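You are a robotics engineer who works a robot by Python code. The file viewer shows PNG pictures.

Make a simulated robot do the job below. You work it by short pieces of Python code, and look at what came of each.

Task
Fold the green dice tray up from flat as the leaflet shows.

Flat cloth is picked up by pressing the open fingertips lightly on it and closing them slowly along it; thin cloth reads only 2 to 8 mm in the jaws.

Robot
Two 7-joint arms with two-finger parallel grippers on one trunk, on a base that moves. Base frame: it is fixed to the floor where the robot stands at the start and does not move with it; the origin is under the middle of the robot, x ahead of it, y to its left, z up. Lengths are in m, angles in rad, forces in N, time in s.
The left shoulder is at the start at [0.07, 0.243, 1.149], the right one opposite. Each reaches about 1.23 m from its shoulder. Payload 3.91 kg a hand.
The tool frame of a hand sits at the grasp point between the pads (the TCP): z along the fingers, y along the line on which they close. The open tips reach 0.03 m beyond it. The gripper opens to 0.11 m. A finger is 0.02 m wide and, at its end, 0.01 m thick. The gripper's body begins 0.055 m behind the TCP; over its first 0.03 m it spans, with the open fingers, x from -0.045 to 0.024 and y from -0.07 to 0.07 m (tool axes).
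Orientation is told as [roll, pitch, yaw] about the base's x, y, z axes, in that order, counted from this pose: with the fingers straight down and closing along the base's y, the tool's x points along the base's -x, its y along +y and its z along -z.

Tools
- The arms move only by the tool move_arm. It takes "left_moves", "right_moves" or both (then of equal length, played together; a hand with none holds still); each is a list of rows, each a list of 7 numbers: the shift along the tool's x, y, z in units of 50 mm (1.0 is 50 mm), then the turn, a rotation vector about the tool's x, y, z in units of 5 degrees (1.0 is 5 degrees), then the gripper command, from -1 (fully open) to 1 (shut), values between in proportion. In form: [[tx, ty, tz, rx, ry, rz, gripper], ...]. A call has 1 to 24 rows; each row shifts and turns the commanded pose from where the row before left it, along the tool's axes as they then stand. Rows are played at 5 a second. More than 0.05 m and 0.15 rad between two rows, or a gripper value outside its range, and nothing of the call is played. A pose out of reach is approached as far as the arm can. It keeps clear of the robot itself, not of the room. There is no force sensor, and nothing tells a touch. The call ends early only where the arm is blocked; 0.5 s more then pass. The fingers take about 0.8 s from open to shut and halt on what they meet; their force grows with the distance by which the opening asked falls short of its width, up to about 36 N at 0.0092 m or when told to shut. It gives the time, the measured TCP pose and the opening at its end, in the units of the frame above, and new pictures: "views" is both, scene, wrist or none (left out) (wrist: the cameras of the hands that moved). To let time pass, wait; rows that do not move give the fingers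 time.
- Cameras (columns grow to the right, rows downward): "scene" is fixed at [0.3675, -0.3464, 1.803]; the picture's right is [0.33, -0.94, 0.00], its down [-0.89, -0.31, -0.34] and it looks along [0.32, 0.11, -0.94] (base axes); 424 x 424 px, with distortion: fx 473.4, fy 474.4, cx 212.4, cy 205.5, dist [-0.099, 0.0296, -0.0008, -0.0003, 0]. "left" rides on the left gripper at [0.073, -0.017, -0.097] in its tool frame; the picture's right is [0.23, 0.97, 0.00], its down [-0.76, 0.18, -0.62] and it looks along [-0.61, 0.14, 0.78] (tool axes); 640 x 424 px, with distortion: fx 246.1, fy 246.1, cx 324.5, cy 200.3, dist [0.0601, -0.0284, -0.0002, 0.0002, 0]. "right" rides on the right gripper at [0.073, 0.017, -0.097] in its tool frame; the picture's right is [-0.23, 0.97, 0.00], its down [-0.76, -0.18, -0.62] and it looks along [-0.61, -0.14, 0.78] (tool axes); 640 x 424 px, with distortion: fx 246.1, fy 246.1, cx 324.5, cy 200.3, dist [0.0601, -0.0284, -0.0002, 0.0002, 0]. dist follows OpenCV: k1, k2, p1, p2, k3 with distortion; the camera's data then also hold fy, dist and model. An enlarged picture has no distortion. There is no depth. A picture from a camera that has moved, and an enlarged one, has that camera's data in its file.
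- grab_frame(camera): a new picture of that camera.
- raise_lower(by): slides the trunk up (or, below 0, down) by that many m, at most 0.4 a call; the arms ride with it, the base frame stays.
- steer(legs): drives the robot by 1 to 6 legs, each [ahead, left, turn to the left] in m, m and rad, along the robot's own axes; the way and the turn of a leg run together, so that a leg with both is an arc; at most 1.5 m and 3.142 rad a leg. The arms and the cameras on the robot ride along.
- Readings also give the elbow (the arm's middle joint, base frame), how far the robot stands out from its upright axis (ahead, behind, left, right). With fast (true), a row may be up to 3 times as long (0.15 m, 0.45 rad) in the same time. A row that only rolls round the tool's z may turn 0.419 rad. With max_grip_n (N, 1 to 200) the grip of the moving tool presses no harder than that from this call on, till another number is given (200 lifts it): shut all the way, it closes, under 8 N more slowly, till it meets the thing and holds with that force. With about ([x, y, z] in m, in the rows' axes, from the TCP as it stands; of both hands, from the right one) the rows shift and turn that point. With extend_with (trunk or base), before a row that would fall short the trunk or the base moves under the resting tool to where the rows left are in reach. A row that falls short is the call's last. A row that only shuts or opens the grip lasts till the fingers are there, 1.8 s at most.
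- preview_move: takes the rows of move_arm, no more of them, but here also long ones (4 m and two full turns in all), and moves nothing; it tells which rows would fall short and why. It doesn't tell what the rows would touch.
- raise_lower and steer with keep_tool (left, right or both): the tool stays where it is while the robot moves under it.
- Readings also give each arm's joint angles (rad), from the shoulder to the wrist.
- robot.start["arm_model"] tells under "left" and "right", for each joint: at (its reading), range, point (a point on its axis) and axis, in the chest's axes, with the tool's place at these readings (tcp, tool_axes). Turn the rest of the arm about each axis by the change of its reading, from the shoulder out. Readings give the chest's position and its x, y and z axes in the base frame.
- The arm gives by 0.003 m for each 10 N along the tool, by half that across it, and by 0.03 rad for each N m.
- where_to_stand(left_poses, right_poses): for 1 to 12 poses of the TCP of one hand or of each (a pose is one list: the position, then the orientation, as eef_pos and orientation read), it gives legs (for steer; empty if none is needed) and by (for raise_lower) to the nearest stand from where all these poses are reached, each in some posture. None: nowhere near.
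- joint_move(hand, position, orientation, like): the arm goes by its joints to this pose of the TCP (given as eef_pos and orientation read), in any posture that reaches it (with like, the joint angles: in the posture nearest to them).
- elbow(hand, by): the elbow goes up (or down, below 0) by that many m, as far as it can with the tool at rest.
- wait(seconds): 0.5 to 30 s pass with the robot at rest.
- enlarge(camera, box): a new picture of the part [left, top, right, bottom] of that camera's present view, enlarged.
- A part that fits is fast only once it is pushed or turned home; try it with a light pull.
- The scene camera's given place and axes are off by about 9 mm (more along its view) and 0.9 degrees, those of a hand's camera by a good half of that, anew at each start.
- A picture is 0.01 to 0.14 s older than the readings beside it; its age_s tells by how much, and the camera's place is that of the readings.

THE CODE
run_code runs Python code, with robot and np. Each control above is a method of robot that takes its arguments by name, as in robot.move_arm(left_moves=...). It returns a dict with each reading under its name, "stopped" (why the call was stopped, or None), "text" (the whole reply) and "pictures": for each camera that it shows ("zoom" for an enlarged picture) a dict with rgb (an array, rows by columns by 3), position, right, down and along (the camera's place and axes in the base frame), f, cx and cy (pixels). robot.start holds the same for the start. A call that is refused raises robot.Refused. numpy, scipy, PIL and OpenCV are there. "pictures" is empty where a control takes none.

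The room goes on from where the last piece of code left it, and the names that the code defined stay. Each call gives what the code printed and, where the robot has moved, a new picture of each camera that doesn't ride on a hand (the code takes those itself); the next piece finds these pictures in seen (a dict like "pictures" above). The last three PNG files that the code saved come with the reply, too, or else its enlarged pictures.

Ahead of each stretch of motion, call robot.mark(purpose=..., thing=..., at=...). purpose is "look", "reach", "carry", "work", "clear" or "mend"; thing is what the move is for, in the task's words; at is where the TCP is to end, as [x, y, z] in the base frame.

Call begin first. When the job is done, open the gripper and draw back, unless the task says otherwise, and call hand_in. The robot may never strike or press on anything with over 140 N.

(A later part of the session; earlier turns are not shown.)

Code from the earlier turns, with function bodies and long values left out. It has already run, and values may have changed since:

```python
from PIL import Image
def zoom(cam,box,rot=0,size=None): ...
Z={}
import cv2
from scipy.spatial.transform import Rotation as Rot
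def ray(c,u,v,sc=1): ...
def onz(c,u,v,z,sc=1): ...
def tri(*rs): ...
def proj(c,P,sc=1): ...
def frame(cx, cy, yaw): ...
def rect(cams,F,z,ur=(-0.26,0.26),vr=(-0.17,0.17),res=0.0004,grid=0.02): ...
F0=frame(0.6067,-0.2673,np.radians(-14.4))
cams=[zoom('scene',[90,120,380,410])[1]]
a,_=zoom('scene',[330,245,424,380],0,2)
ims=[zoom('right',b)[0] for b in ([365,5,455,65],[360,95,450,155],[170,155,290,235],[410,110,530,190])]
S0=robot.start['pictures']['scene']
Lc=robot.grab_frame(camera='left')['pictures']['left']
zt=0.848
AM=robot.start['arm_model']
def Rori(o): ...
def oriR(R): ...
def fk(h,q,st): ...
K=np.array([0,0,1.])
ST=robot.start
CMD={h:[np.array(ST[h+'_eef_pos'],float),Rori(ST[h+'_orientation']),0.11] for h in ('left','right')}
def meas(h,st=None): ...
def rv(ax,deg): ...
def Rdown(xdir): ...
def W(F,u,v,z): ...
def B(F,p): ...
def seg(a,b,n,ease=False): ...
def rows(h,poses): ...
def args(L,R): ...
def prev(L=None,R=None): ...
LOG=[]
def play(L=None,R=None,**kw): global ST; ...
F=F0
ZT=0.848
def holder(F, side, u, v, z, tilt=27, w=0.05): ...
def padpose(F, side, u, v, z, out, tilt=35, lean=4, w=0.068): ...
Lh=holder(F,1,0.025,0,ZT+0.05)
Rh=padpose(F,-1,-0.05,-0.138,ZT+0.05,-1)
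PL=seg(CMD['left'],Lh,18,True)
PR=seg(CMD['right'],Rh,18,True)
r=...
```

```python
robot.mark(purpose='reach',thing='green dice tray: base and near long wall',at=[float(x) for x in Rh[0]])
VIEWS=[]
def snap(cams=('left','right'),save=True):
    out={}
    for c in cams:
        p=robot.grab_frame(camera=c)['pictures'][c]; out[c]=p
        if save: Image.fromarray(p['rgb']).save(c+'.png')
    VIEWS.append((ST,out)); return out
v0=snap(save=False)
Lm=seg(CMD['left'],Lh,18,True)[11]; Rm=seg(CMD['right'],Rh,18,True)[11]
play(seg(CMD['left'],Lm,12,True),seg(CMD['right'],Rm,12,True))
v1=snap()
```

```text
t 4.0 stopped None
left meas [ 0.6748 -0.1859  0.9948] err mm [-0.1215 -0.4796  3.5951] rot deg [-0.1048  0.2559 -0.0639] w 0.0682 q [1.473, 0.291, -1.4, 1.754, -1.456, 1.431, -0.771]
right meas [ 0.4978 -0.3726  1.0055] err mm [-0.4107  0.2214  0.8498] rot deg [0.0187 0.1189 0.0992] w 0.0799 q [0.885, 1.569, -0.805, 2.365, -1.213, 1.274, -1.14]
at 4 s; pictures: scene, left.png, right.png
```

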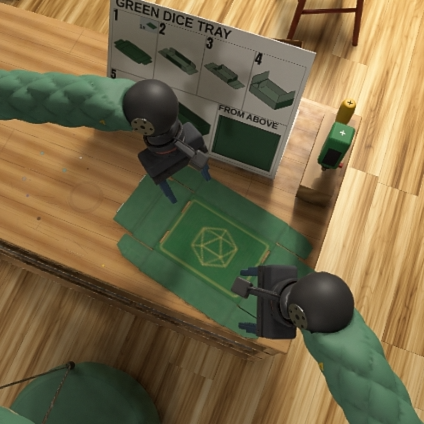

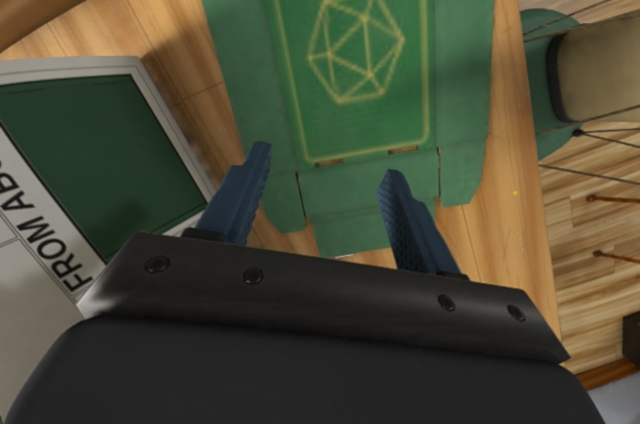

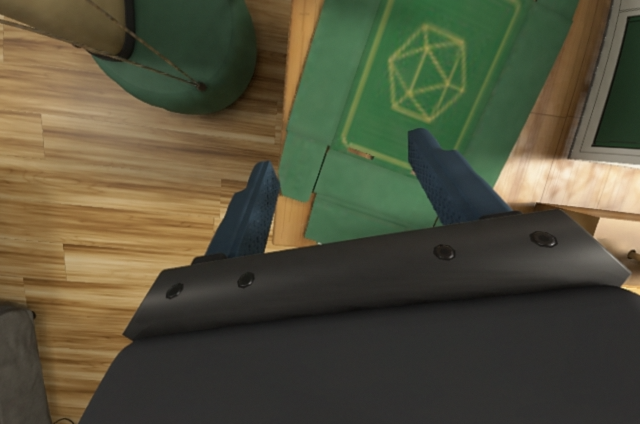

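```python
print(ST['text'])
# template of the base print in blank coordinates, from the scene zooms
RES=0.0004
TU=(-0.11,0.11);TV=(-0.078,0.078)
TM=np.array(rect(cams,F0,0.850,TU,TV,RES,0))
def feat(im):
    im=np.array(im).astype(np.float32); g=(im[...,0]+5)/(im[...,1]+10); return cv2.GaussianBlur(g,(0,0),1.5)
def valid(im):
    im=np.array(im).astype(float); return (im[...,1]>im[...,2]*1.12)&(im[...,1]>25)
TF=feat(TM)
PT=[(u,v) for u in (-0.088,0.088) for v in (-0.056,0.056)]+[(0.04*np.cos(a),0.04*np.sin(a)) for a in np.radians([30,90,150,210,270,330])]+[(0,0)]+[(su*0.096,v) for su in (-1,1) for v in (-0.026,0.026)]
def match(c,F,z,sr=30,hw=30):
    pad=(sr+hw)*RES
    im=rect([c],F,z,(TU[0]-pad,TU[1]+pad),(TV[0]-pad,TV[1]+pad),RES,0); f=feat(im); ok=valid(im); out=[]
    for (u,v) in PT:
        x=int(round((TU[1]-u)/RES)); y=int(round((TV[1]-v)/RES))
        t=TF[y-hw:y+hw+1,x-hw:x+hw+1]
        o=sr+hw
        s=f[y+o-hw-sr:y+o+hw+sr+1,x+o-hw-sr:x+o+hw+sr+1]
        m=cv2.matchTemplate(s,t,cv2.TM_CCOEFF_NORMED); j,i=np.unravel_index(m.argmax(),m.shape)
        if m[j,i]<0.75 or not(0<i<2*sr and 0<j<2*sr): continue
        if ok[y+o-hw-sr+j:y+o+hw-sr+j,x+o-hw-sr+i:x+o+hw-sr+i].mean()<0.97: continue
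        di=(m[j,i-1]-m[j,i+1])/(2*(m[j,i-1]-2*m[j,i]+m[j,i+1])); dj=(m[j-1,i]-m[j+1,i])/(2*(m[j-1,i]-2*m[j,i]+m[j+1,i]))
        u0=TU[1]-x*RES; v0_=TV[1]-y*RES
        P=W(F,u0-(i+di-sr)*RES,v0_-(j+dj-sr)*RES,z)
        out.append(((u0,v0_),P,m[j,i]))
    return out
OBS=[]
def addobs(name,c,F=None,z=0.85,ep=0):
    m=match(c,F or F0,z)
    Rc=np.c_[c['right'],c['down'],c['along']]
    for uv,P,s in m:
        d=Rc.T@(P-c['position']); OBS.append((name,np.array(c['position']),Rc,d[:2]/d[2],uv,ep))
    print(name,len(m),np.mean([B(F or F0,P)[:2]-uv for uv,P,s in m],0)*1000 if m else '')
addobs('right',Z['r']); 
addobs('left',zoom('left',[255,0,455,175])[1]); addobs('right',zoom('right',[325,0,535,185])[1]); addobs('scene',zoom('scene',[150,185,290,310])[1])
from scipy.optimize import least_squares
NAMES=['left','right','scene']
def bundle(extra=None):
    nep=1+max(o[5] for o in OBS)
    def res(x):
        r=[]
        for n,pos,Rc,d,uv,ep in OBS:
            k=NAMES.index(n); c=x[6*k:6*k+6]; f=x[20+3*ep:23+3*ep]
            P=W(frame(*f),uv[0]*x[19],uv[1]*x[19],x[18])
            X=Rot.from_rotvec(c[3:]).as_matrix().T@(Rc.T@(P-pos)-c[:3])
            r+=list((X[:2]-d*X[2])/0.0005)
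        for k in range(3):
            sp,sa=(0.003,0.0052) if k<2 else (0.006,0.009)
            r+=list(x[6*k:6*k+3]/sp)+list(x[6*k+3:6*k+6]/sa)
        r.append((x[19]-1)/0.02)
        if extra: r+=extra(x)
        return np.array(r)
    x0=np.r_[np.zeros(18),0.85,1,np.tile([0.6067,-0.2673,np.radians(-14.4)],nep)]
    s=least_squares(res,x0,loss='soft_l1',x_scale=0.001)
    sd=np.sqrt(np.diag(np.linalg.inv(s.jac.T@s.jac)))
    print('rms',np.sqrt(np.mean(s.fun[:2*len(OBS)]**2))*0.5,'mm'); print(s.x[:18].reshape(3,6)*1000); print(s.x[18:],sd[18:])
    return s.x
X=bundle()
```

```text
time_s: 4.0
left_eef_pos: [0.6748, -0.1859, 0.9948]
left_orientation: [-0.068, 0.341, 0.907]
left_gripper_width: 0.0682
left_joint angles: [1.473, 0.291, -1.4, 1.754, -1.456, 1.431, -0.771]
left_elbow: [0.5963, 0.36, 1.1061]
right_eef_pos: [0.4978, -0.3726, 1.0055]
right_orientation: [0.19, 0.427, -1.203]
right_gripper_width: 0.0799
right_joint angles: [0.885, 1.569, -0.805, 2.365, -1.213, 1.274, -1.14]
right_elbow: [0.106, -0.7843, 1.1516]
left joints allow a turn about the tool's z of: [2.094, -3.84]
right joints allow a turn about the tool's z of: [4.014, -1.745]
trunk travel left (down, up): [-0.594, 0.346]
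robot x, y, heading: [-0.0007, 0.003, 0.003]
stands out: [0.758, 0.27, 0.432, 0.872]
chest position: [0.009, -0.0042, 1.1489]
chest axes: [[1.0, 0.0, -0.008], [0.0, 1.0, 0.0041], [0.008, -0.0041, 1.0]]
right 13 [-1.2595 -3.4742]
left 9 [ 7.1543 -0.7518]
right 9 [2.0268 1.5039]
scene 12 [0.0716 0.0032]
rms 0.12555868612645316 mm
[[-4.6088 -3.6241  0.356   1.2443 -1.0919 -1.5715]
 [-3.5763  1.8388  0.8839 -1.3052 -2.0347 -0.0213]
 [-0.4656  0.155  -2.0675 -0.0165  0.4825  6.0134]]
[ 0.8392  1.0138  0.6089 -0.266  -0.2574] [0.0029 0.0062 0.001  0.0012 0.0038]
at 4 s; pictures: 041_zoom.png, 042_zoom.png, 043_zoom.png
```

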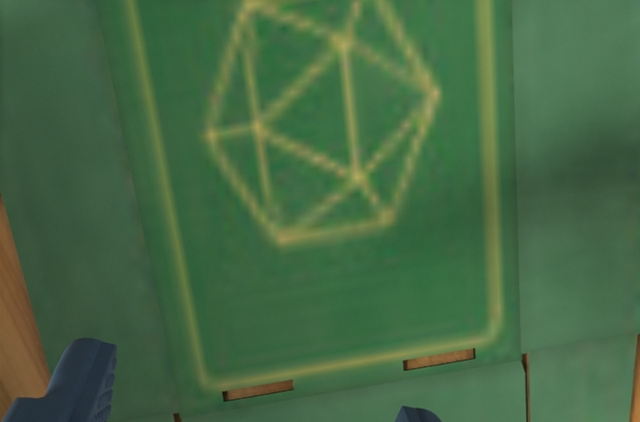

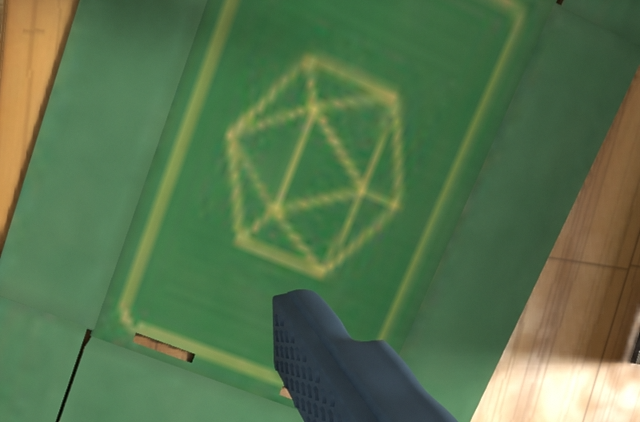

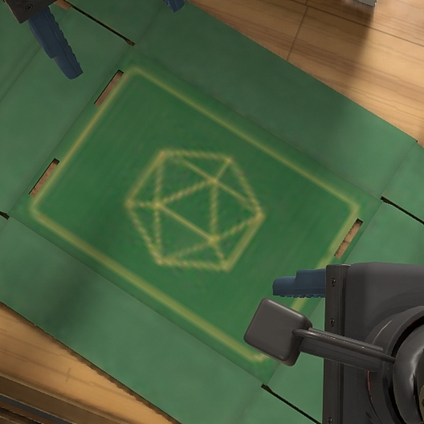

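```python
FZ=[]
a,c=zoom('left',[235,130,415,200]); FZ.append(('left',c,meas('left'),ST['left_gripper_width'])); a1=a
a,c=zoom('right',[245,115,445,205]); FZ.append(('right',c,meas('right'),ST['right_gripper_width'])); a2=a
def rebase(*hs):
    for h in hs:
        p,R=meas(h); CMD[h][0]=p; CMD[h][1]=R
rebase('left','right')
F=frame(*X[20:23]); ZT=0.840
Lh=holder(F,1,0.025,0,ZT+0.03); Rh=padpose(F,-1,-0.05,-0.137,ZT+0.03,-1)
play(seg(CMD['left'],Lh,8,True),seg(CMD['right'],Rh,8,True))
v2=snap()
```

```text
t 6.4 stopped None
left meas [ 0.6131 -0.2363  0.9006] err mm [-3.3676  0.9504 -0.6701] rot deg [ 0.3329 -0.1398  0.2328] w 0.0501 q [1.344, 0.264, -1.471, 1.852, -1.656, 1.215, -0.274]
right meas [ 0.4915 -0.2943  0.9019] err mm [-0.6491  1.972  -0.7082] rot deg [ 0.01   -0.1865  0.0688] w 0.0679 q [0.721, 1.499, -0.935, 2.471, -1.597, 0.888, -0.447]
at 6 s; pictures: scene, left.png, right.png
```

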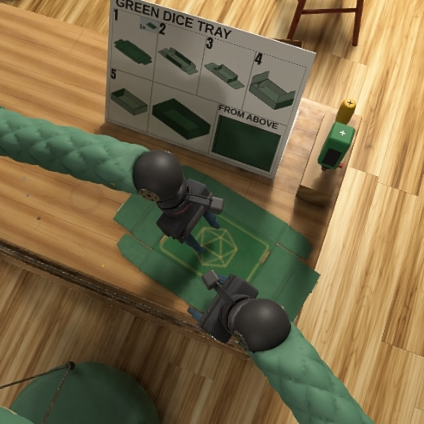

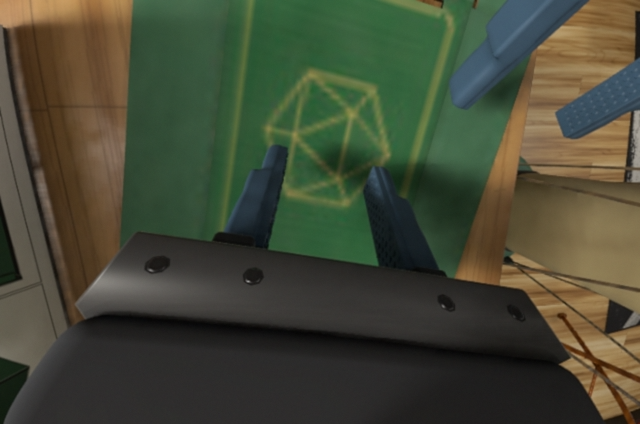

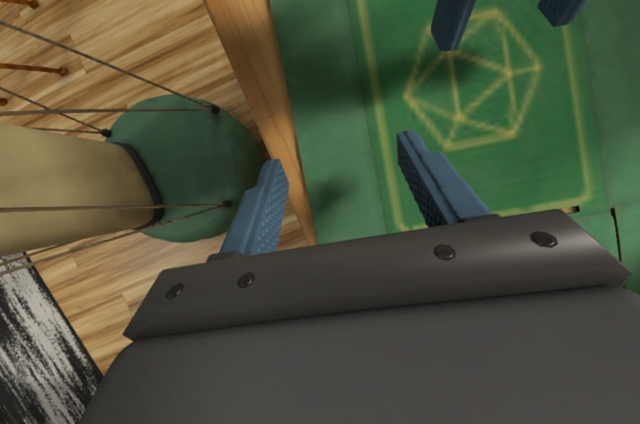

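```python
addobs('left',zoom('left',[215,0,475,215])[1],F,0.84); addobs('right',zoom('right',[365,0,610,225])[1],F,0.84)
X=bundle()
a3,c=zoom('left',[250,135,410,200]); FZ.append(('left',c,meas('left'),ST['left_gripper_width']))
a4,c=zoom('right',[250,120,430,205]); FZ.append(('right',c,meas('right'),ST['right_gripper_width']))
from PIL import ImageDraw
def corr(n,c):
    k=NAMES.index(n); x=X[6*k:6*k+6]; Rc=np.c_[c['right'],c['down'],c['along']]
    R2=Rc@Rot.from_rotvec(x[3:]).as_matrix(); d=dict(c)
    d['position']=np.array(c['position'])+Rc@x[:3]; d['right'],d['down'],d['along']=R2.T
    return d
ims=[]
for n,c,(p,R),w in FZ:
    im=Image.fromarray(c['rgb']); im=im.resize((im.width*2,im.height*2),Image.LANCZOS); d=ImageDraw.Draw(im)
    for sx in (-1,1):
        for sy in (-1,1):
            u,v=proj(corr(n,c),p+R@[sx*0.01,sy*w/2,0.03],2)[0]; d.ellipse([u-2,v-2,u+2,v+2],fill='red')
    ims.append(im); print(im.size)
for nm,ii in (('a',(0,2)),('b',(1,3))):
    Wd=Image.new('RGB',(1280,1220)); Wd.paste(ims[ii[0]],(0,0)); Wd.paste(ims[ii[1]],(0,600)); Wd.save(nm+'.png')
```

```text
left 5 [ 0.8965 -7.6729]
right 6 [0.0544 5.4773]
rms 0.19981287279432788 mm
[[-6.519  -1.8694 -1.7679 13.3877 13.2843 -2.2106]
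 [-5.879   3.656  -1.7803 -2.6262  2.2781 -4.9138]
 [ 0.065   0.6347 -4.4517 -0.8472  0.3121  0.9819]]
[ 0.8434  1.0114  0.6067 -0.2676 -0.2521] [0.0024 0.004  0.001  0.0008 0.0038]
(1280, 844)
(1280, 844)
(1280, 844)
(1280, 844)
at 6 s; pictures: a.png, b.png
```

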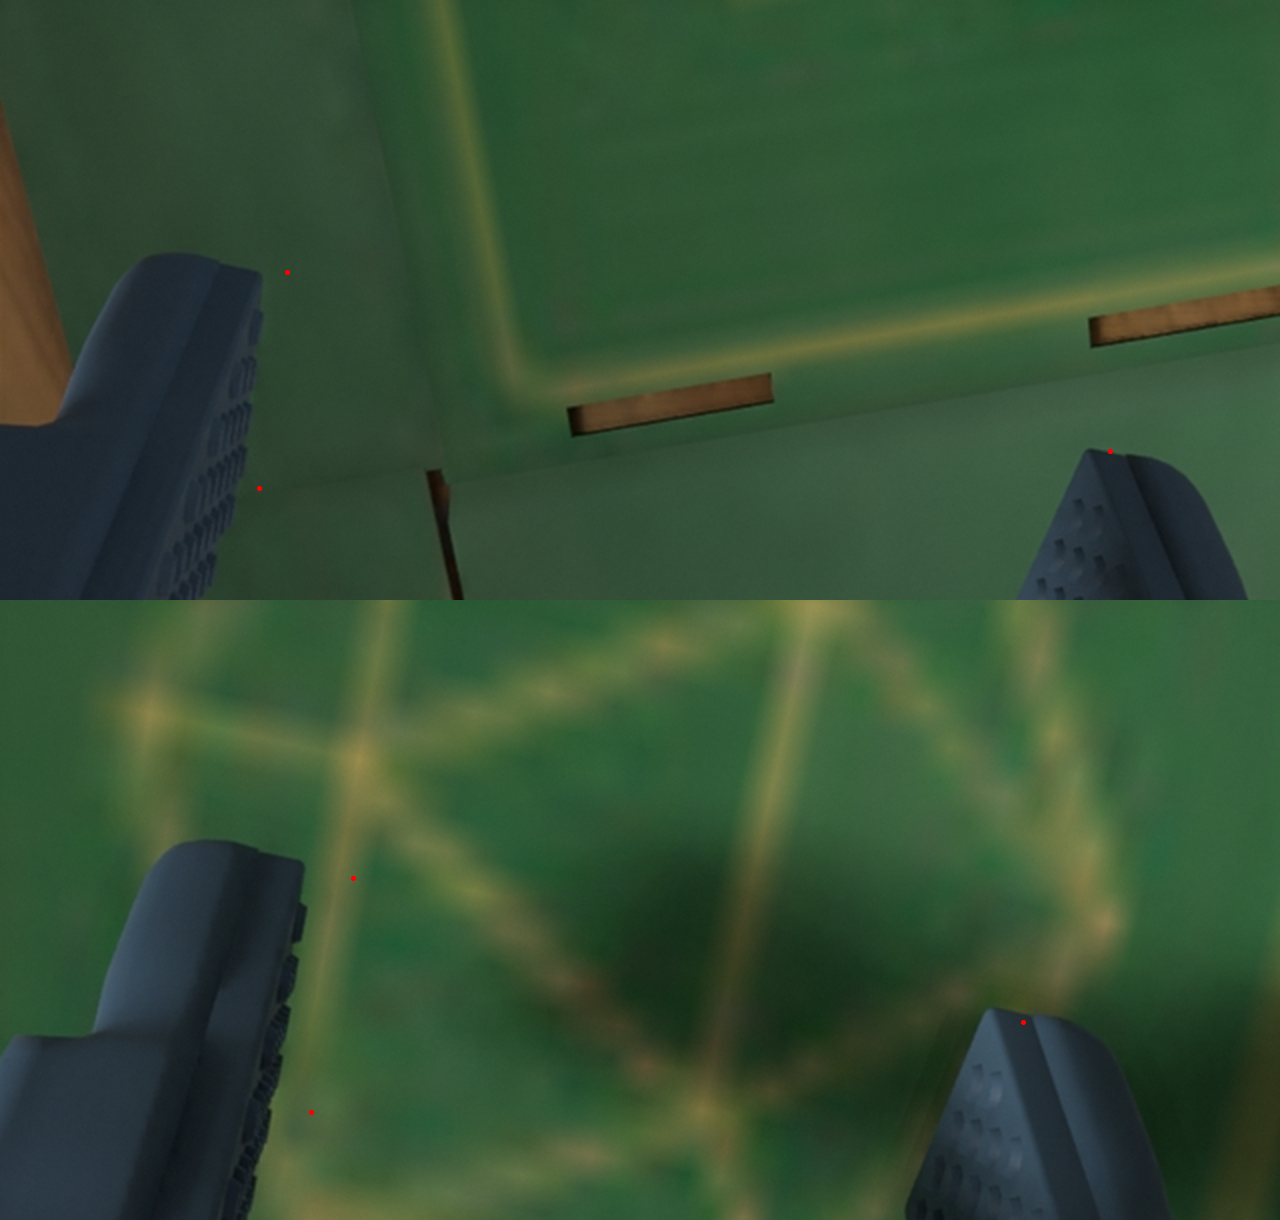

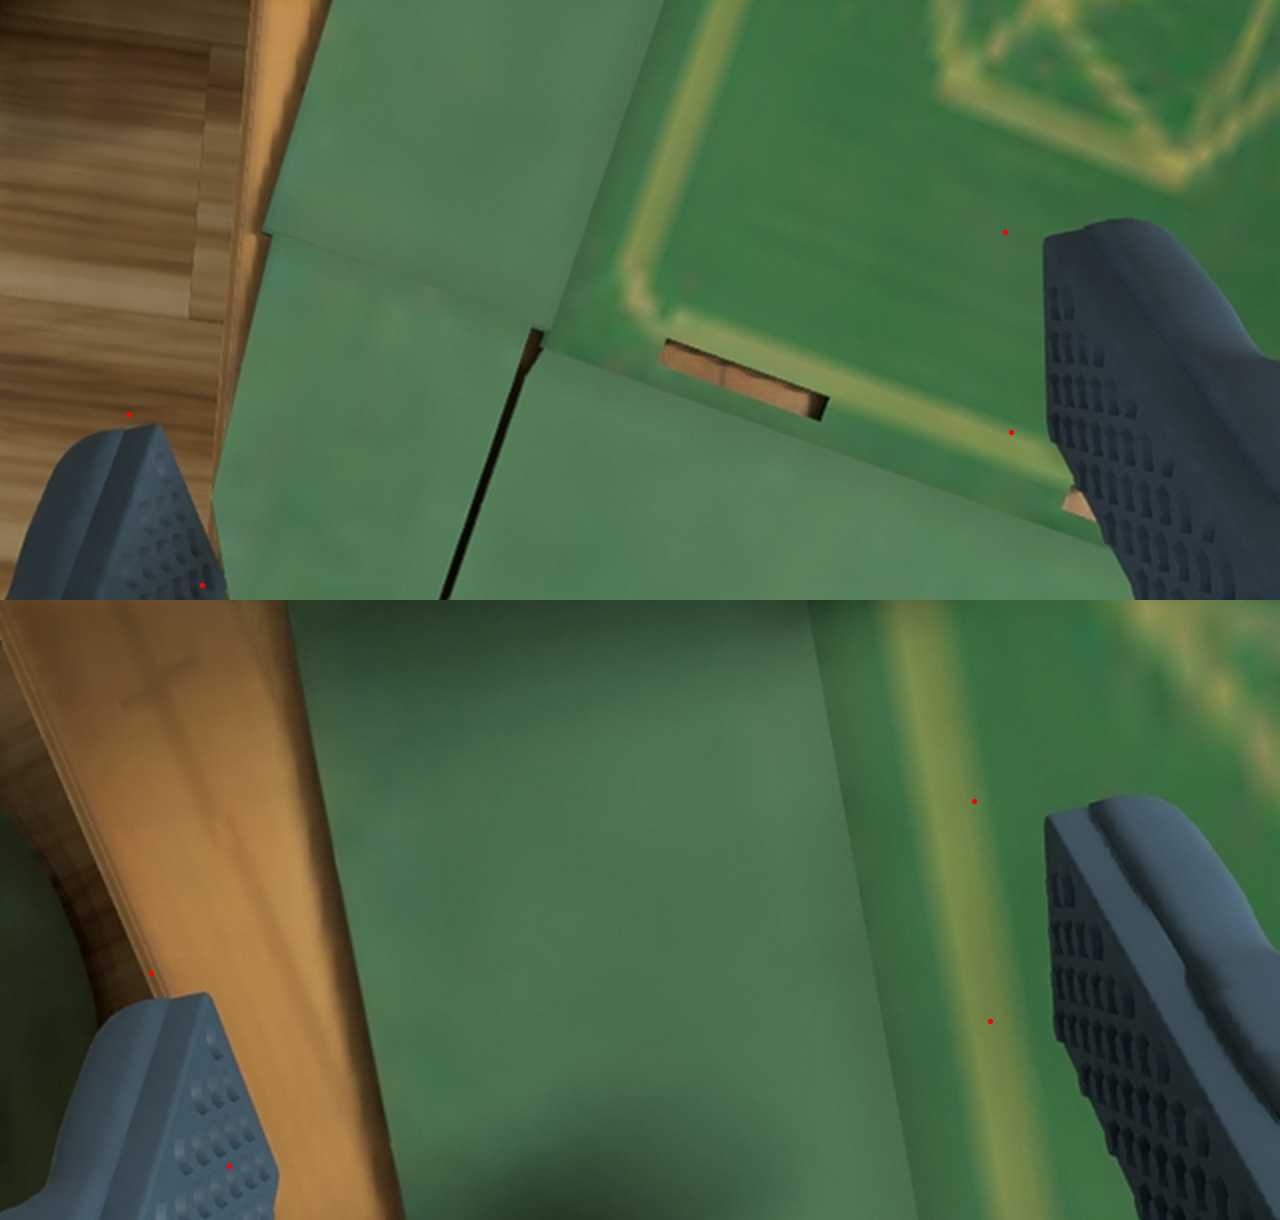

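```python
for st,vs in VIEWS:
    for h in vs:
        c=vs[h]; p,R=meas(h,st); Rc=np.c_[c['right'],c['down'],c['along']]
        pf,Rf,_,_=fk(h,st[h+'_joint angles'],st)
        print(h,R.T@(c['position']-p)*1000,Rot.from_matrix(R.T@Rc).as_rotvec(),'| fk',(pf-p)*1000, Rf.T@(c['position']-pf)*1000,c['age_s'])
for n,c,(p,R),w in FZ: print(n,R.T@(c['position']-p)*1000,c['f'],c['cx'],c['cy'],w)
print(ST['text'])
```

```text
left [ 75.2821 -17.7799 -97.7358] [-0.5679 -0.4485  1.2852] | fk [-9.633   4.5129  7.5753] [ 65.0762 -22.4724 -90.5328] 0.035
right [ 72.5935  16.2933 -96.6226] [-0.4779 -0.6045  1.7231] | fk [-9.4158  4.836   7.0146] [ 62.3498  11.0578 -90.2484] 0.034
left [ 72.3276 -15.9155 -96.4563] [-0.5665 -0.4513  1.2866] | fk [-9.4996  4.8496  6.7576] [ 67.9253 -27.0046 -89.9399] 0.042
right [ 73.8709  16.8244 -97.1265] [-0.4804 -0.6015  1.7219] | fk [-9.0054  4.8412  7.1461] [ 63.2366  23.6209 -92.8392] 0.041
left [ 73.273  -17.3162 -97.4773] [-0.5649 -0.4493  1.289 ] | fk [-6.1124  3.5442  7.0398] [ 71.907  -24.9977 -90.0138] 0.04
right [ 72.6802  18.9959 -97.7212] [-0.4779 -0.6017  1.7228] | fk [-6.1975  3.1696  6.0643] [ 67.3892  26.4417 -93.1411] 0.039
left [ 72.3276 -15.9155 -96.4563] 881.3 318.2 336.9 0.0682
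right [ 73.8709  16.8244 -97.1265] 795.5 255.3 340.4 0.0799
left [ 73.273  -17.3162 -97.4773] 990.0 298.1 342.5 0.0501
right [ 72.6802  18.9959 -97.7212] 882.2 265.7 345.7 0.0679
time_s: 6.4
left_eef_pos: [0.6131, -0.2363, 0.9006]
left_orientation: [-0.001, 0.465, 1.317]
left_gripper_width: 0.0501
left_joint angles: [1.344, 0.264, -1.471, 1.852, -1.656, 1.215, -0.274]
left_elbow: [0.5895, 0.3473, 1.0342]
right_eef_pos: [0.4915, -0.2943, 0.9019]
right_orientation: [0.089, 0.61, -1.776]
right_gripper_width: 0.0679
right_joint angles: [0.721, 1.499, -0.935, 2.471, -1.597, 0.888, -0.447]
right_elbow: [0.133, -0.7843, 1.1139]
left joints allow a turn about the tool's z of: [2.618, -3.316]
right joints allow a turn about the tool's z of: [3.316, -2.443]
trunk travel left (down, up): [-0.594, 0.346]
robot x, y, heading: [-0.0007, 0.003, 0.003]
stands out: [0.703, 0.27, 0.413, 0.87]
chest position: [0.0095, -0.0048, 1.1507]
chest axes: [[1.0, 0.0, -0.0077], [0.0, 1.0, 0.0041], [0.0077, -0.0041, 1.0]]
at 6 s; pictures: none, as the robot has not moved
```

```python
NOM={'left':(np.array([0.073,-0.017,-0.0972]),Rot.from_rotvec([-0.5664,-0.4497,1.2869]).as_matrix()),
     'right':(np.array([0.073,0.017,-0.0972]),Rot.from_rotvec([-0.4787,-0.6026,1.7226]).as_matrix())}
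def Rcam(c): return np.c_[c['right'],c['down'],c['along']]
def toolest(h,st,c):
    p,R=meas(h,st); R2=Rcam(c)@NOM[h][1].T
    Rm=R@Rot.from_rotvec(0.5*Rot.from_matrix(R.T@R2).as_rotvec()).as_matrix()
    return 0.5*(p+np.array(c['position'])-Rm@NOM[h][0]),Rm
VW={}  # key -> dict(h,p,R,obs,ep,w)
for name,pos,Rc,d,uv,ep in OBS:
    if name=='scene': key=('scene',0); VW.setdefault(key,dict(h='scene',p=pos,R=Rc,obs=[],ep=0))
    else:
        i=[i for i,(st,vs) in enumerate(VIEWS) if np.allclose(vs[name]['position'],pos)][0]
        key=(name,i); p,R=toolest(name,VIEWS[i][0],VIEWS[i][1][name]); VW.setdefault(key,dict(h=name,p=p,R=R,obs=[],ep=0))
    VW[key]['obs'].append((d,uv))
FO=[]
for k,sx,sy,u,v in [(0,1,-1,262,273),(0,1,1,1089,449),(2,1,-1,304,262),(2,1,1,990,408),(1,1,-1,161,424),(1,1,1,1044,239),(1,-1,1,1049,438),(3,1,-1,209,393),(3,-1,-1,279,573),(3,1,1,1045,218),(3,-1,1,1054,435)]:
    n,c,_,w=FZ[k]; FO.append((n,sx,sy,w,np.array([((u+.5)/2-.5-c['cx'])/c['f'],((v+.5)/2-.5-c['cy'])/c['f']])))
TOUCH=[]  # (view key, tool point) lying on the base's top
EP0=[[0.6067,-0.2676,-0.2521]]
def bundle2(show=True):
    global CAL,SOL
    keys=list(VW); nep=len(EP0); o=16+3*nep
    def cam(x,h):
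        k=0 if h=='left' else 6
        return NOM[h][0]+x[k:k+3],NOM[h][1]@Rot.from_rotvec(x[k+3:k+6]).as_matrix()
    def tool(x,i):
        V=VW[keys[i]]; y=x[o+6*i:o+6*i+6]; return V['p']+y[:3],Rot.from_rotvec(y[3:]).as_matrix()@V['R']
    def res(x):
        r=[]
        for i,k in enumerate(keys):
            V=VW[k]; p,R=tool(x,i); y=x[o+6*i:o+6*i+6]
            if V['h']=='scene': r+=list(y[:3]/0.006)+list(y[3:]/0.009); cp,cR=p,R
            else:
                r+=list(y[:3]/0.0009)+list(y[3:]/0.002); a,b=cam(x,V['h']); cp,cR=p+R@a,R@b
            Fe=frame(*x[16+3*V['ep']:19+3*V['ep']])
            for d,uv in V['obs']:
                Xc=cR.T@(W(Fe,uv[0]*x[13],uv[1]*x[13],x[12])-cp); r+=list((Xc[:2]-d*Xc[2])/(0.0003 if V['h']!='scene' else 0.0004))
        for n,sx,sy,w,d in FO:
            a,b=cam(x,n); Xc=b.T@(np.array([sx*x[14],sy*(w/2+x[15]),0.03])-a); r+=list((Xc[:2]-d*Xc[2])/0.00025)
        for k,pt in TOUCH:
            p,R=tool(x,keys.index(k)); r.append(((p+R@pt)[2]-x[12])/0.0003)
        for k in (0,6): r+=list(x[k:k+3]/0.003)+list(x[k+3:k+6]/0.0052)
        r+=[(x[13]-1)/0.02,(x[14]-0.01)/0.0007,(x[15]-0.0003)/0.0005]
        return np.array(r)
    x0=np.r_[np.zeros(12),0.843,1.01,0.01,0,np.ravel(EP0),np.zeros(6*len(keys))]
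    s=least_squares(res,x0,x_scale=0.001); x=s.x; sd=np.sqrt(np.diag(np.linalg.inv(s.jac.T@s.jac)))
    CAL={h:cam(x,h) for h in NOM}; SOL={k:tool(x,i) for i,k in enumerate(keys)}
    if show:
        print('chi',np.sqrt(np.mean(s.fun**2))); print(x[:12].reshape(2,6)*1000); print(x[12:o],sd[12:o])
        for i,k in enumerate(keys): print(k,x[o+6*i:o+6*i+6]*1000)
    return x
X2=bundle2()
def camof(h,c,pose):
    p,R=pose; d=dict(c)
    if h=='scene': cp,cR=p,R
    else: cp,cR=p+R@CAL[h][0],R@CAL[h][1]
    d['position']=cp; d['right'],d['down'],d['along']=cR.T; return d
F=frame(*X2[16:19]); ZB=X2[12]
cL=camof('left',zoom('left',[400,0,640,260])[1],SOL[('left',2)]); cR=camof('right',zoom('right',[200,0,440,260])[1],SOL[('right',2)])
cS=camof('scene',zoom('scene',[110,225,210,325])[1],SOL[('scene',0)])
Wd=Image.new('RGB',(1100,1200))
for i,c in enumerate((cL,cR,cS)): Wd.paste(rect([c],F,ZB,(0.11-0.22,0.11),(-0.145,-0.065),0.0002,0.01),(0,400*i))
Wd.save('a.png')
```

```text
chi 0.5391904912000858
[[ 2.2772 -3.2152  0.4319  2.5434  4.388  -3.5706]
 [ 1.0812 -8.7638 -3.1633 -0.9617  1.2487 -4.2808]]
[ 0.84    1.0207  0.0097  0.0003  0.605  -0.2659 -0.2527] [0.0015 0.0027 0.0001 0.0003 0.0005 0.0005 0.002 ]
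('right', 0) [-0.2683  1.2562  0.1041  1.044   0.9505 -0.1943]
('left', 1) [-0.7875 -0.2435 -0.2524  0.2332  0.5537  0.8721]
('right', 1) [ 0.3106 -0.1304  0.2311  0.2209 -0.244  -0.6027]
('scene', 0) [-4.6108 -0.9136  9.2739  1.0433  1.9826 -1.3705]
('left', 2) [ 1.3229  0.1229 -0.0232 -0.2201 -0.0996  0.39  ]
('right', 2) [-0.474  -0.9847 -0.2682 -1.1282  0.3298 -0.2291]
at 6 s; pictures: a.png
```

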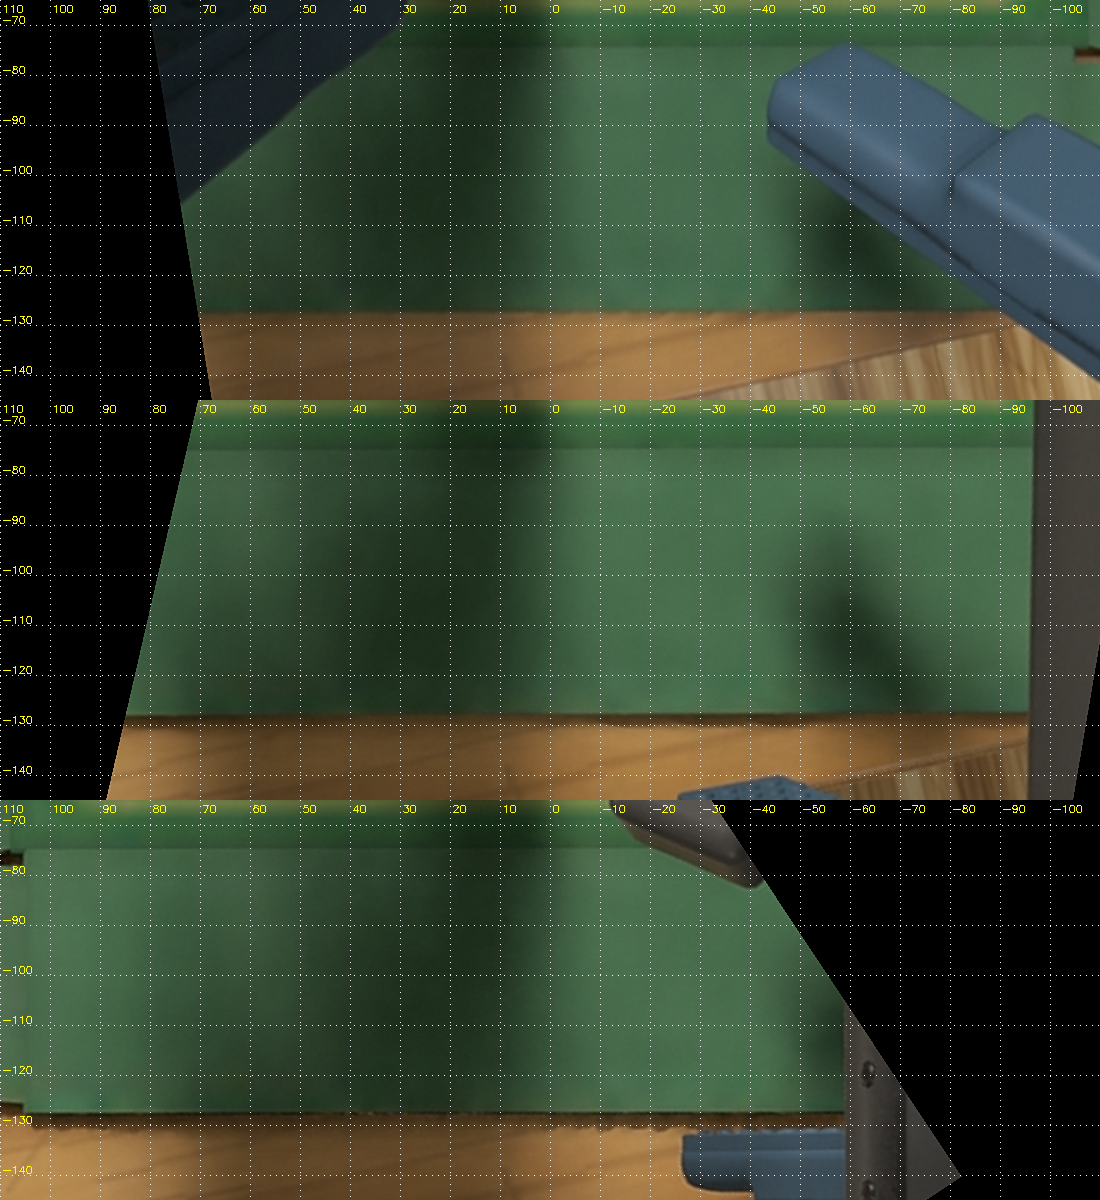

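```python
for h in ('left','right'):
    CMD[h][0],CMD[h][1]=SOL[(h,2)][0].copy(),SOL[(h,2)][1].copy()
Lp=holder(F,1,0.02,0.0017,ZB-0.004)
Rp=padpose(F,-1,-0.042,-0.1315,ZB+0.002,-1,lean=2.5)
robot.mark(purpose='reach',thing='green dice tray: hold the base, fingertip to the near long wall',at=[float(x) for x in Rp[0]])
L1=holder(F,1,0.02,0.0017,ZB+0.004)
play(seg(CMD['left'],L1,3)+seg(L1,Lp,3),seg(CMD['right'],Rp,6,True))
def look(hs=('left','right'),ep=0,save=True,Fg=None):
    vs=snap(hs,save); i=len(VIEWS)-1
    for h in hs:
        c=vs[h]; p,R=toolest(h,ST,c); Fe=Fg or F
        uv=proj(camof(h,c,(p,R)),[W(Fe,a,b,ZB) for a in (-0.11,0.11) for b in (-0.075,0.075)])
        bx=[max(0,uv[:,0].min()),max(0,uv[:,1].min()),min(640,uv[:,0].max()),min(290,uv[:,1].max())]
        cz=camof(h,zoom(h,[int(b) for b in bx])[1],(p,R))
        sc=X2[13]; Fs=(Fe[0],Fe[1]*sc,Fe[2]*sc)
        m=match(cz,Fs,ZB); obs=[]
        for uv_,P,s in m:
            d=Rcam(cz).T@(P-cz['position']); obs.append((d[:2]/d[2],uv_))
        VW[(h,i)]=dict(h=h,p=p,R=R,obs=obs,ep=ep); print(h,i,len(obs))
    return i
i=look(); X2=bundle2()
def tips(h,pose,w,F):
    p,R=pose
    return np.array([B(F,p+R@[sx*0.0097,sy*w/2,0.03])-[0,0,ZB] for sx in (-1,1) for sy in (-1,1)])*1000
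F=frame(*X2[16:19]); ZB=X2[12]
for h in ('left','right'): print(h,tips(h,SOL[(h,i)],ST[h+'_gripper_width'],F),'cmd',tips(h,CMD[h][:2],CMD[h][2],F)[:2])
```

```text
t 7.9 stopped None
left meas [ 0.6138 -0.2418  0.8744] err mm [0.9477 0.6088 7.1589] rot deg [-0.439  -0.1492 -0.0477] w 0.0499 q [1.311, 0.258, -1.489, 1.834, -1.686, 1.185, -0.291]
right meas [ 0.4969 -0.2914  0.8745] err mm [ 0.3405 -0.8088  0.7645] rot deg [-0.1202  0.0394 -0.167 ] w 0.0679 q [0.691, 1.461, -0.958, 2.44, -1.621, 0.888, -0.45]
left 3 3
right 3 4
chi 0.5284442286949281
[[ 2.3689 -3.2993  0.2329  2.6147  4.7029 -3.4726]
 [ 1.3281 -8.8812 -3.2952 -1.8204  2.2456 -4.2854]]
[ 0.8406  1.0198  0.0097  0.0003  0.605  -0.2659 -0.2527] [0.0014 0.0025 0.0001 0.0003 0.0004 0.0004 0.002 ]
('right', 0) [-0.2559  1.3911 -0.0185  0.807   1.293  -0.7648]
('left', 1) [-0.8438 -0.2582 -0.1299  0.1999  0.6285  0.8471]
('right', 1) [ 0.2756 -0.0003  0.3052  0.4352 -0.199  -0.7132]
('scene', 0) [-4.5098 -0.868   9.0634  1.0538  1.9376 -1.3973]
('left', 2) [ 1.2121  0.1213  0.154  -0.2762 -0.0177  0.3792]
('right', 2) [-0.4039 -0.9024 -0.1683 -0.8522  0.2624 -0.4897]
('left', 3) [ 0.5614  0.1065 -0.3678  0.1217 -0.1443  0.0697]
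('right', 3) [-0.4442 -0.4385  0.0213 -1.1679 -0.3956  0.9233]
left [[ 21.0674  27.4986   2.3537]
 [ 21.1382 -22.4009   2.1316]
 [  3.8346  27.4345  11.2636]
 [  3.9054 -22.465   11.0416]] cmd [[ 19.7692  26.7547  -4.5064]
 [ 19.7678 -23.2453  -4.5064]]
right [[ -43.0713 -131.5911    2.3477]
 [ -43.2301  -63.7548    5.2836]
 [ -27.1368 -132.0323   13.4046]
 [ -27.2955  -64.196    16.3405]] cmd [[ -41.7223 -131.4511    1.5293]
 [ -41.7203  -63.5158    4.4955]]
at 8 s; pictures: scene, left.png, right.png
```

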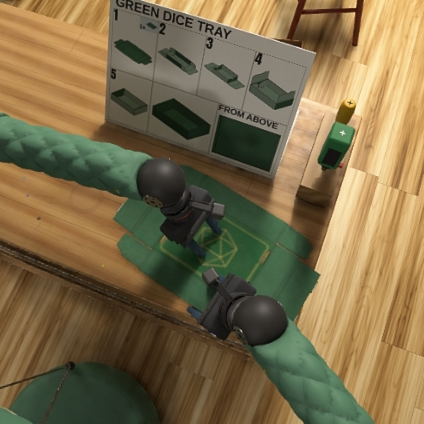

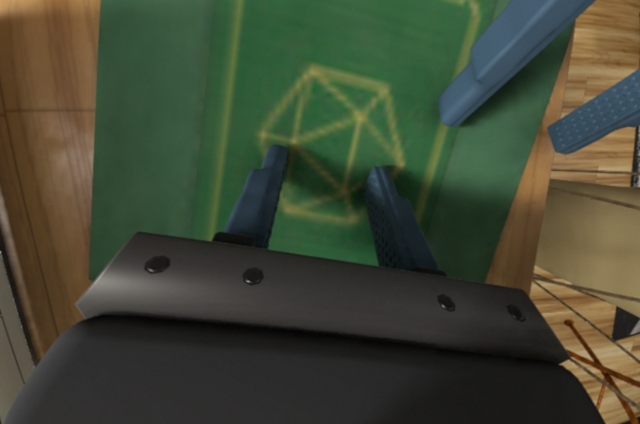

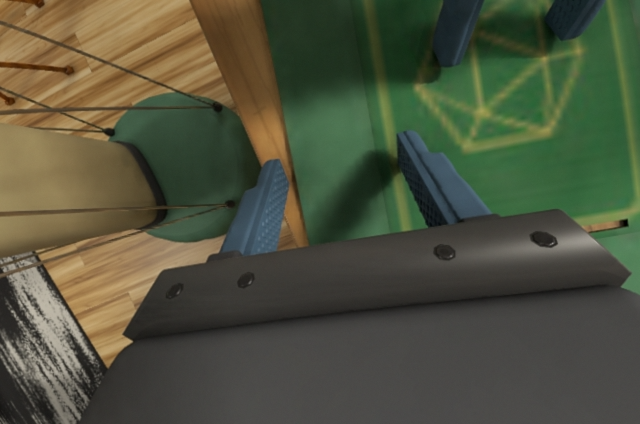

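```python
TOUCH+= [(('left',3),np.array([-0.0097,0.025,0.03])),(('left',3),np.array([-0.0097,-0.025,0.03]))]
X2=bundle2(); F=frame(*X2[16:19]); ZB=X2[12]
for h in ('left','right'): print(h,tips(h,SOL[(h,3)],ST[h+'_gripper_width'],F),'cmd',tips(h,CMD[h][:2],CMD[h][2],F)[:2])
a,cl=zoom('left',[500,100,610,175],0,1.5); a.save('a.png')
a,cr=zoom('right',[230,145,340,250],0,1.5); a.save('b.png')
a,cr2=zoom('right',[415,20,615,110],0,1.5); a.save('c.png')
```

```text
chi 0.5374373629183191
[[ 3.0678 -3.5244 -1.044   2.9021  4.9544 -3.1026]
 [ 1.9984 -8.8607 -4.3141 -2.2445  2.5494 -3.8372]]
[ 0.8424  1.0184  0.0098  0.0006  0.6048 -0.2661 -0.253 ] [0.0007 0.0023 0.0001 0.0002 0.0004 0.0004 0.002 ]
('right', 0) [ 0.071   1.5036 -0.052   0.6269  1.0315 -1.0442]
('left', 1) [-0.8706 -0.2254 -0.1943  0.2358  0.6063  0.8096]
('right', 1) [ 0.4003 -0.0269  0.4095  0.4856 -0.3285 -0.7264]
('scene', 0) [-4.4842 -0.9046  9.3755  1.1033  1.7493 -1.7119]
('left', 2) [ 0.9334  0.0909  0.1762 -0.267   0.0516  0.3273]
('right', 2) [-0.2918 -0.8722  0.0309 -0.7573  0.0835 -0.561 ]
('left', 3) [ 0.1988 -0.0124 -0.7958  0.0676  0.1866 -0.0061]
('right', 3) [-0.3402 -0.4373  0.2146 -1.1607 -0.5329  0.8622]
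left [[ 21.071   27.2274   0.1497]
 [ 21.1291 -22.6721  -0.0571]
 [  3.8394  27.1704   9.062 ]
 [  3.8975 -22.7291   8.8552]] cmd [[ 19.9845  26.8152  -6.2754]
 [ 19.9666 -23.1848  -6.2754]]
right [[ -42.8778 -131.4047    0.7682]
 [ -43.0184  -63.5688    3.713 ]
 [ -26.9438 -131.8517   11.8256]
 [ -27.0844  -64.0158   14.7704]] cmd [[ -41.5592 -131.3702   -0.2396]
 [ -41.5348  -63.435     2.7265]]
at 8 s; pictures: a.png, b.png, c.png
```

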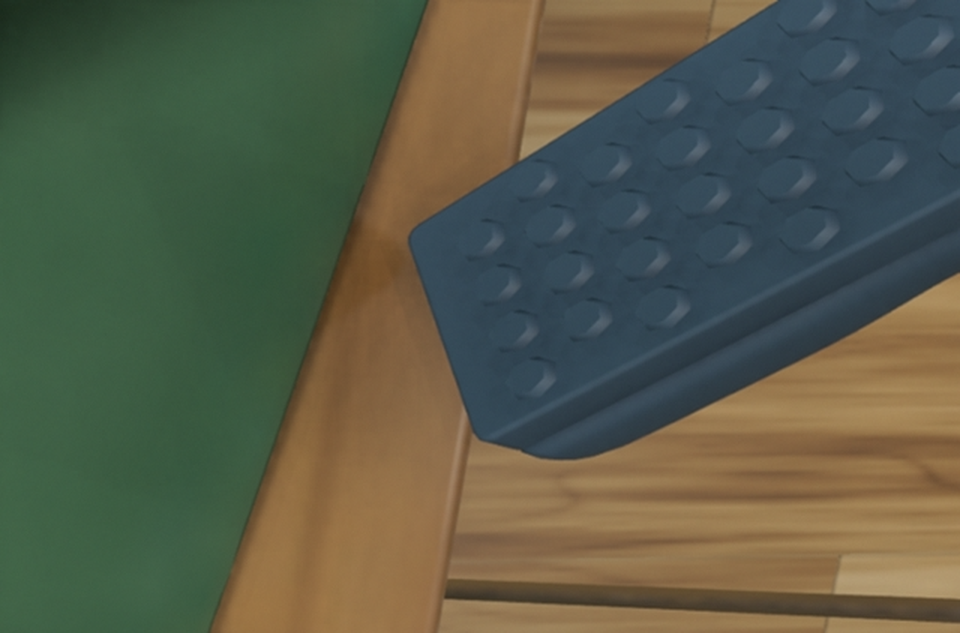

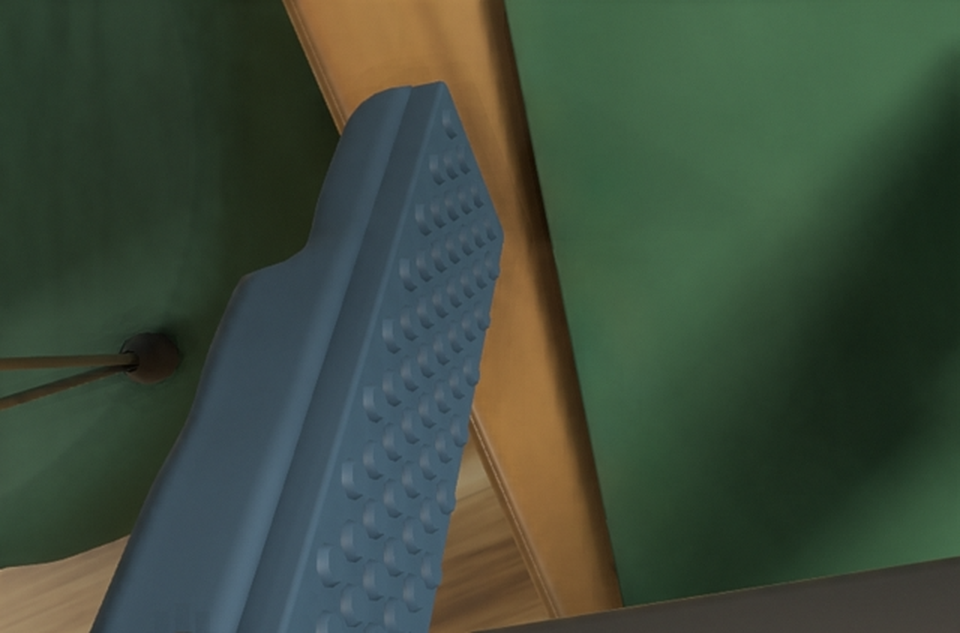

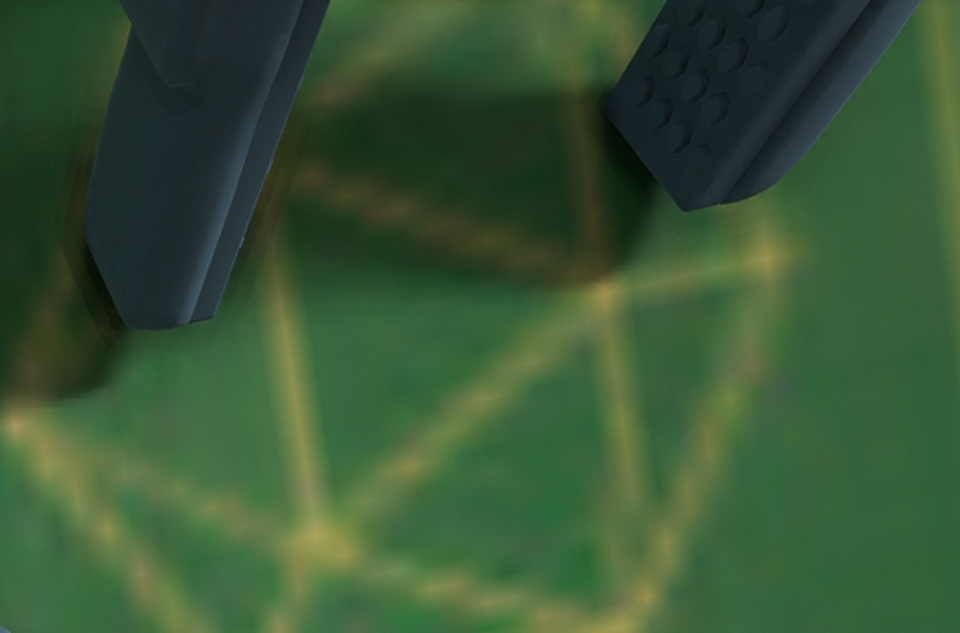

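```python
CL=camof('left',cl,SOL[('left',3)]); CR=camof('right',cr,SOL[('right',3)]); CR2=camof('right',cr2,SOL[('right',3)])
def bb(p): return (B(F,p)-[0,0,ZB])*1000
p,e=tri(ray(CL,408,238,1.5),ray(CR,504,240,1.5)); print('low corner',bb(p),e)
p,e=tri(ray(CL,480,441,1.5),ray(CR,443,80,1.5)); print('up corner',bb(p),e)
def plane(c,a,b,sc):
    o,d1=ray(c,*a,sc); _,d2=ray(c,*b,sc); n=np.cross(d1,d2); n/=np.linalg.norm(n); return n,n@o
def line2(p1,p2,axis,at):
    A=np.array([p1[0],p2[0],axis]); return np.linalg.solve(A,[p1[1],p2[1],axis@(F[0]+axis*at)])
e1=plane(CL,(427,0),(211,632),1.5); e2=plane(CR,(504,0),(623,605),1.5)
for u in (-0.07,-0.04,-0.01): print('edge',bb(line2(e1,e2,F[1],u)))
e1=plane(CL,(541,0),(441,632),1.5); e2=plane(CR,(287,0),(556,618),1.5)
for u in (-0.07,-0.04,-0.01): print('table edge',bb(line2(e1,e2,F[1],u)))
print('left tip on plane',bb(onz(CR2,607,112,ZB,1.5)))
```

```text
low corner [ -42.6043 -132.8221   -1.1766] [np.float64(0.0005017825957635402), np.float64(0.000501782595763582)]
up corner [ -26.552  -132.9929   10.2466] [np.float64(3.808091977631204e-05), np.float64(3.808091977629707e-05)]
edge [ -70.     -127.3287   -0.8238]
edge [ -40.     -127.4006   -0.6451]
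edge [ -10.     -127.4726   -0.4665]
table edge [ -70.     -139.6147   -5.3469]
table edge [ -40.     -146.2164   -4.9436]
table edge [ -10.     -152.818    -4.5402]
left tip on plane [20.2754 28.8773  0.    ]
at 8 s; pictures: none, as the robot has not moved
```

```python
def wallarc(F,out,vh,L,phis,z0=-0.0025,u=-0.042,dv=0,drop=None,**k):
    P=[]
    for j,ph in enumerate(phis):
        a=np.radians(ph)
        P.append(padpose(F,-1,u,vh+out*L*np.cos(a)+dv,ZB+z0+0.0527*np.sin(a),out,lean=2.5,**k))
    return P
P=[padpose(F,-1,-0.042,-0.1305,ZB-0.0025,-1,lean=2.5),padpose(F,-1,-0.042,-0.127,ZB-0.0025,-1,lean=2.5)]+wallarc(F,-1,-0.0747,0.0507,[0,0,3,7,12,18,24],dv=0.0008)
robot.mark(purpose='work',thing='green dice tray: fold up the near long wall',at=[float(x) for x in P[-1][0]])
play(None,P)
vs=snap()
```

```text
t 10.1 stopped None
left meas [ 0.6141 -0.2417  0.8744] err mm [1.2477 0.7088 7.1589] rot deg [-0.4688 -0.0359 -0.1573] w 0.0499 q [1.311, 0.258, -1.489, 1.834, -1.686, 1.185, -0.29]
right meas [ 0.5089 -0.2927  0.894 ] err mm [1.6044 0.8809 0.9179] rot deg [-0.232   0.0649 -0.1465] w 0.0679 q [0.721, 1.452, -0.929, 2.426, -1.576, 0.929, -0.457]
at 10 s; pictures: scene, left.png, right.png
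```

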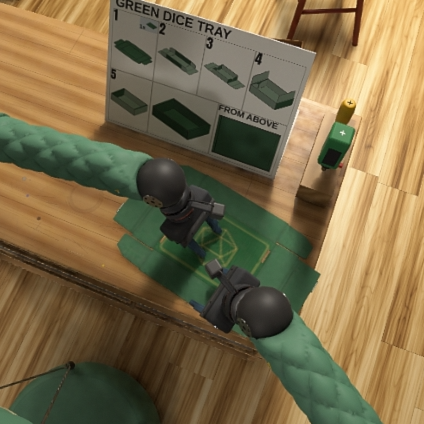

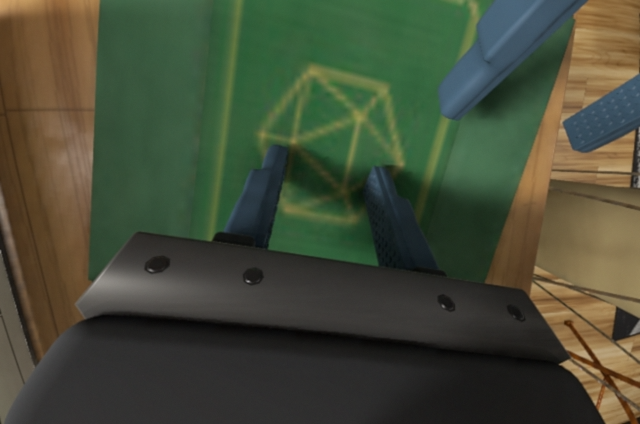

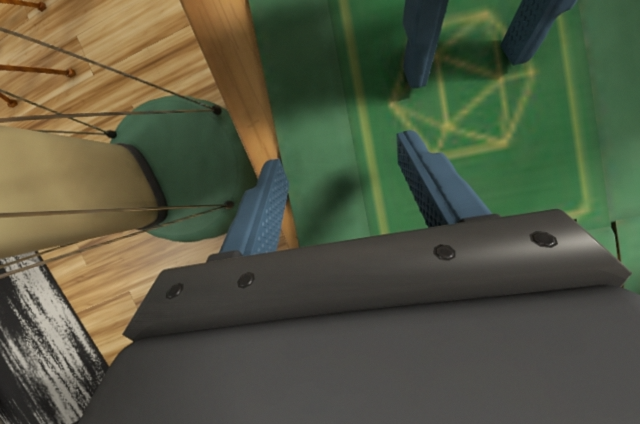

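```python
a,cl_=zoom('left',[500,100,610,175],0,1.5); a.save('a.png')
a,cr_=zoom('right',[230,145,340,250],0,1.5); a.save('b.png')
d=np.abs(VIEWS[3][1]['left']['rgb'].astype(int)-VIEWS[4][1]['left']['rgb']).clip(0,60)*4
Image.fromarray(d.astype(np.uint8)).resize((1280,848)).save('c.png')
```

```text
at 10 s; pictures: a.png, b.png, c.png
```

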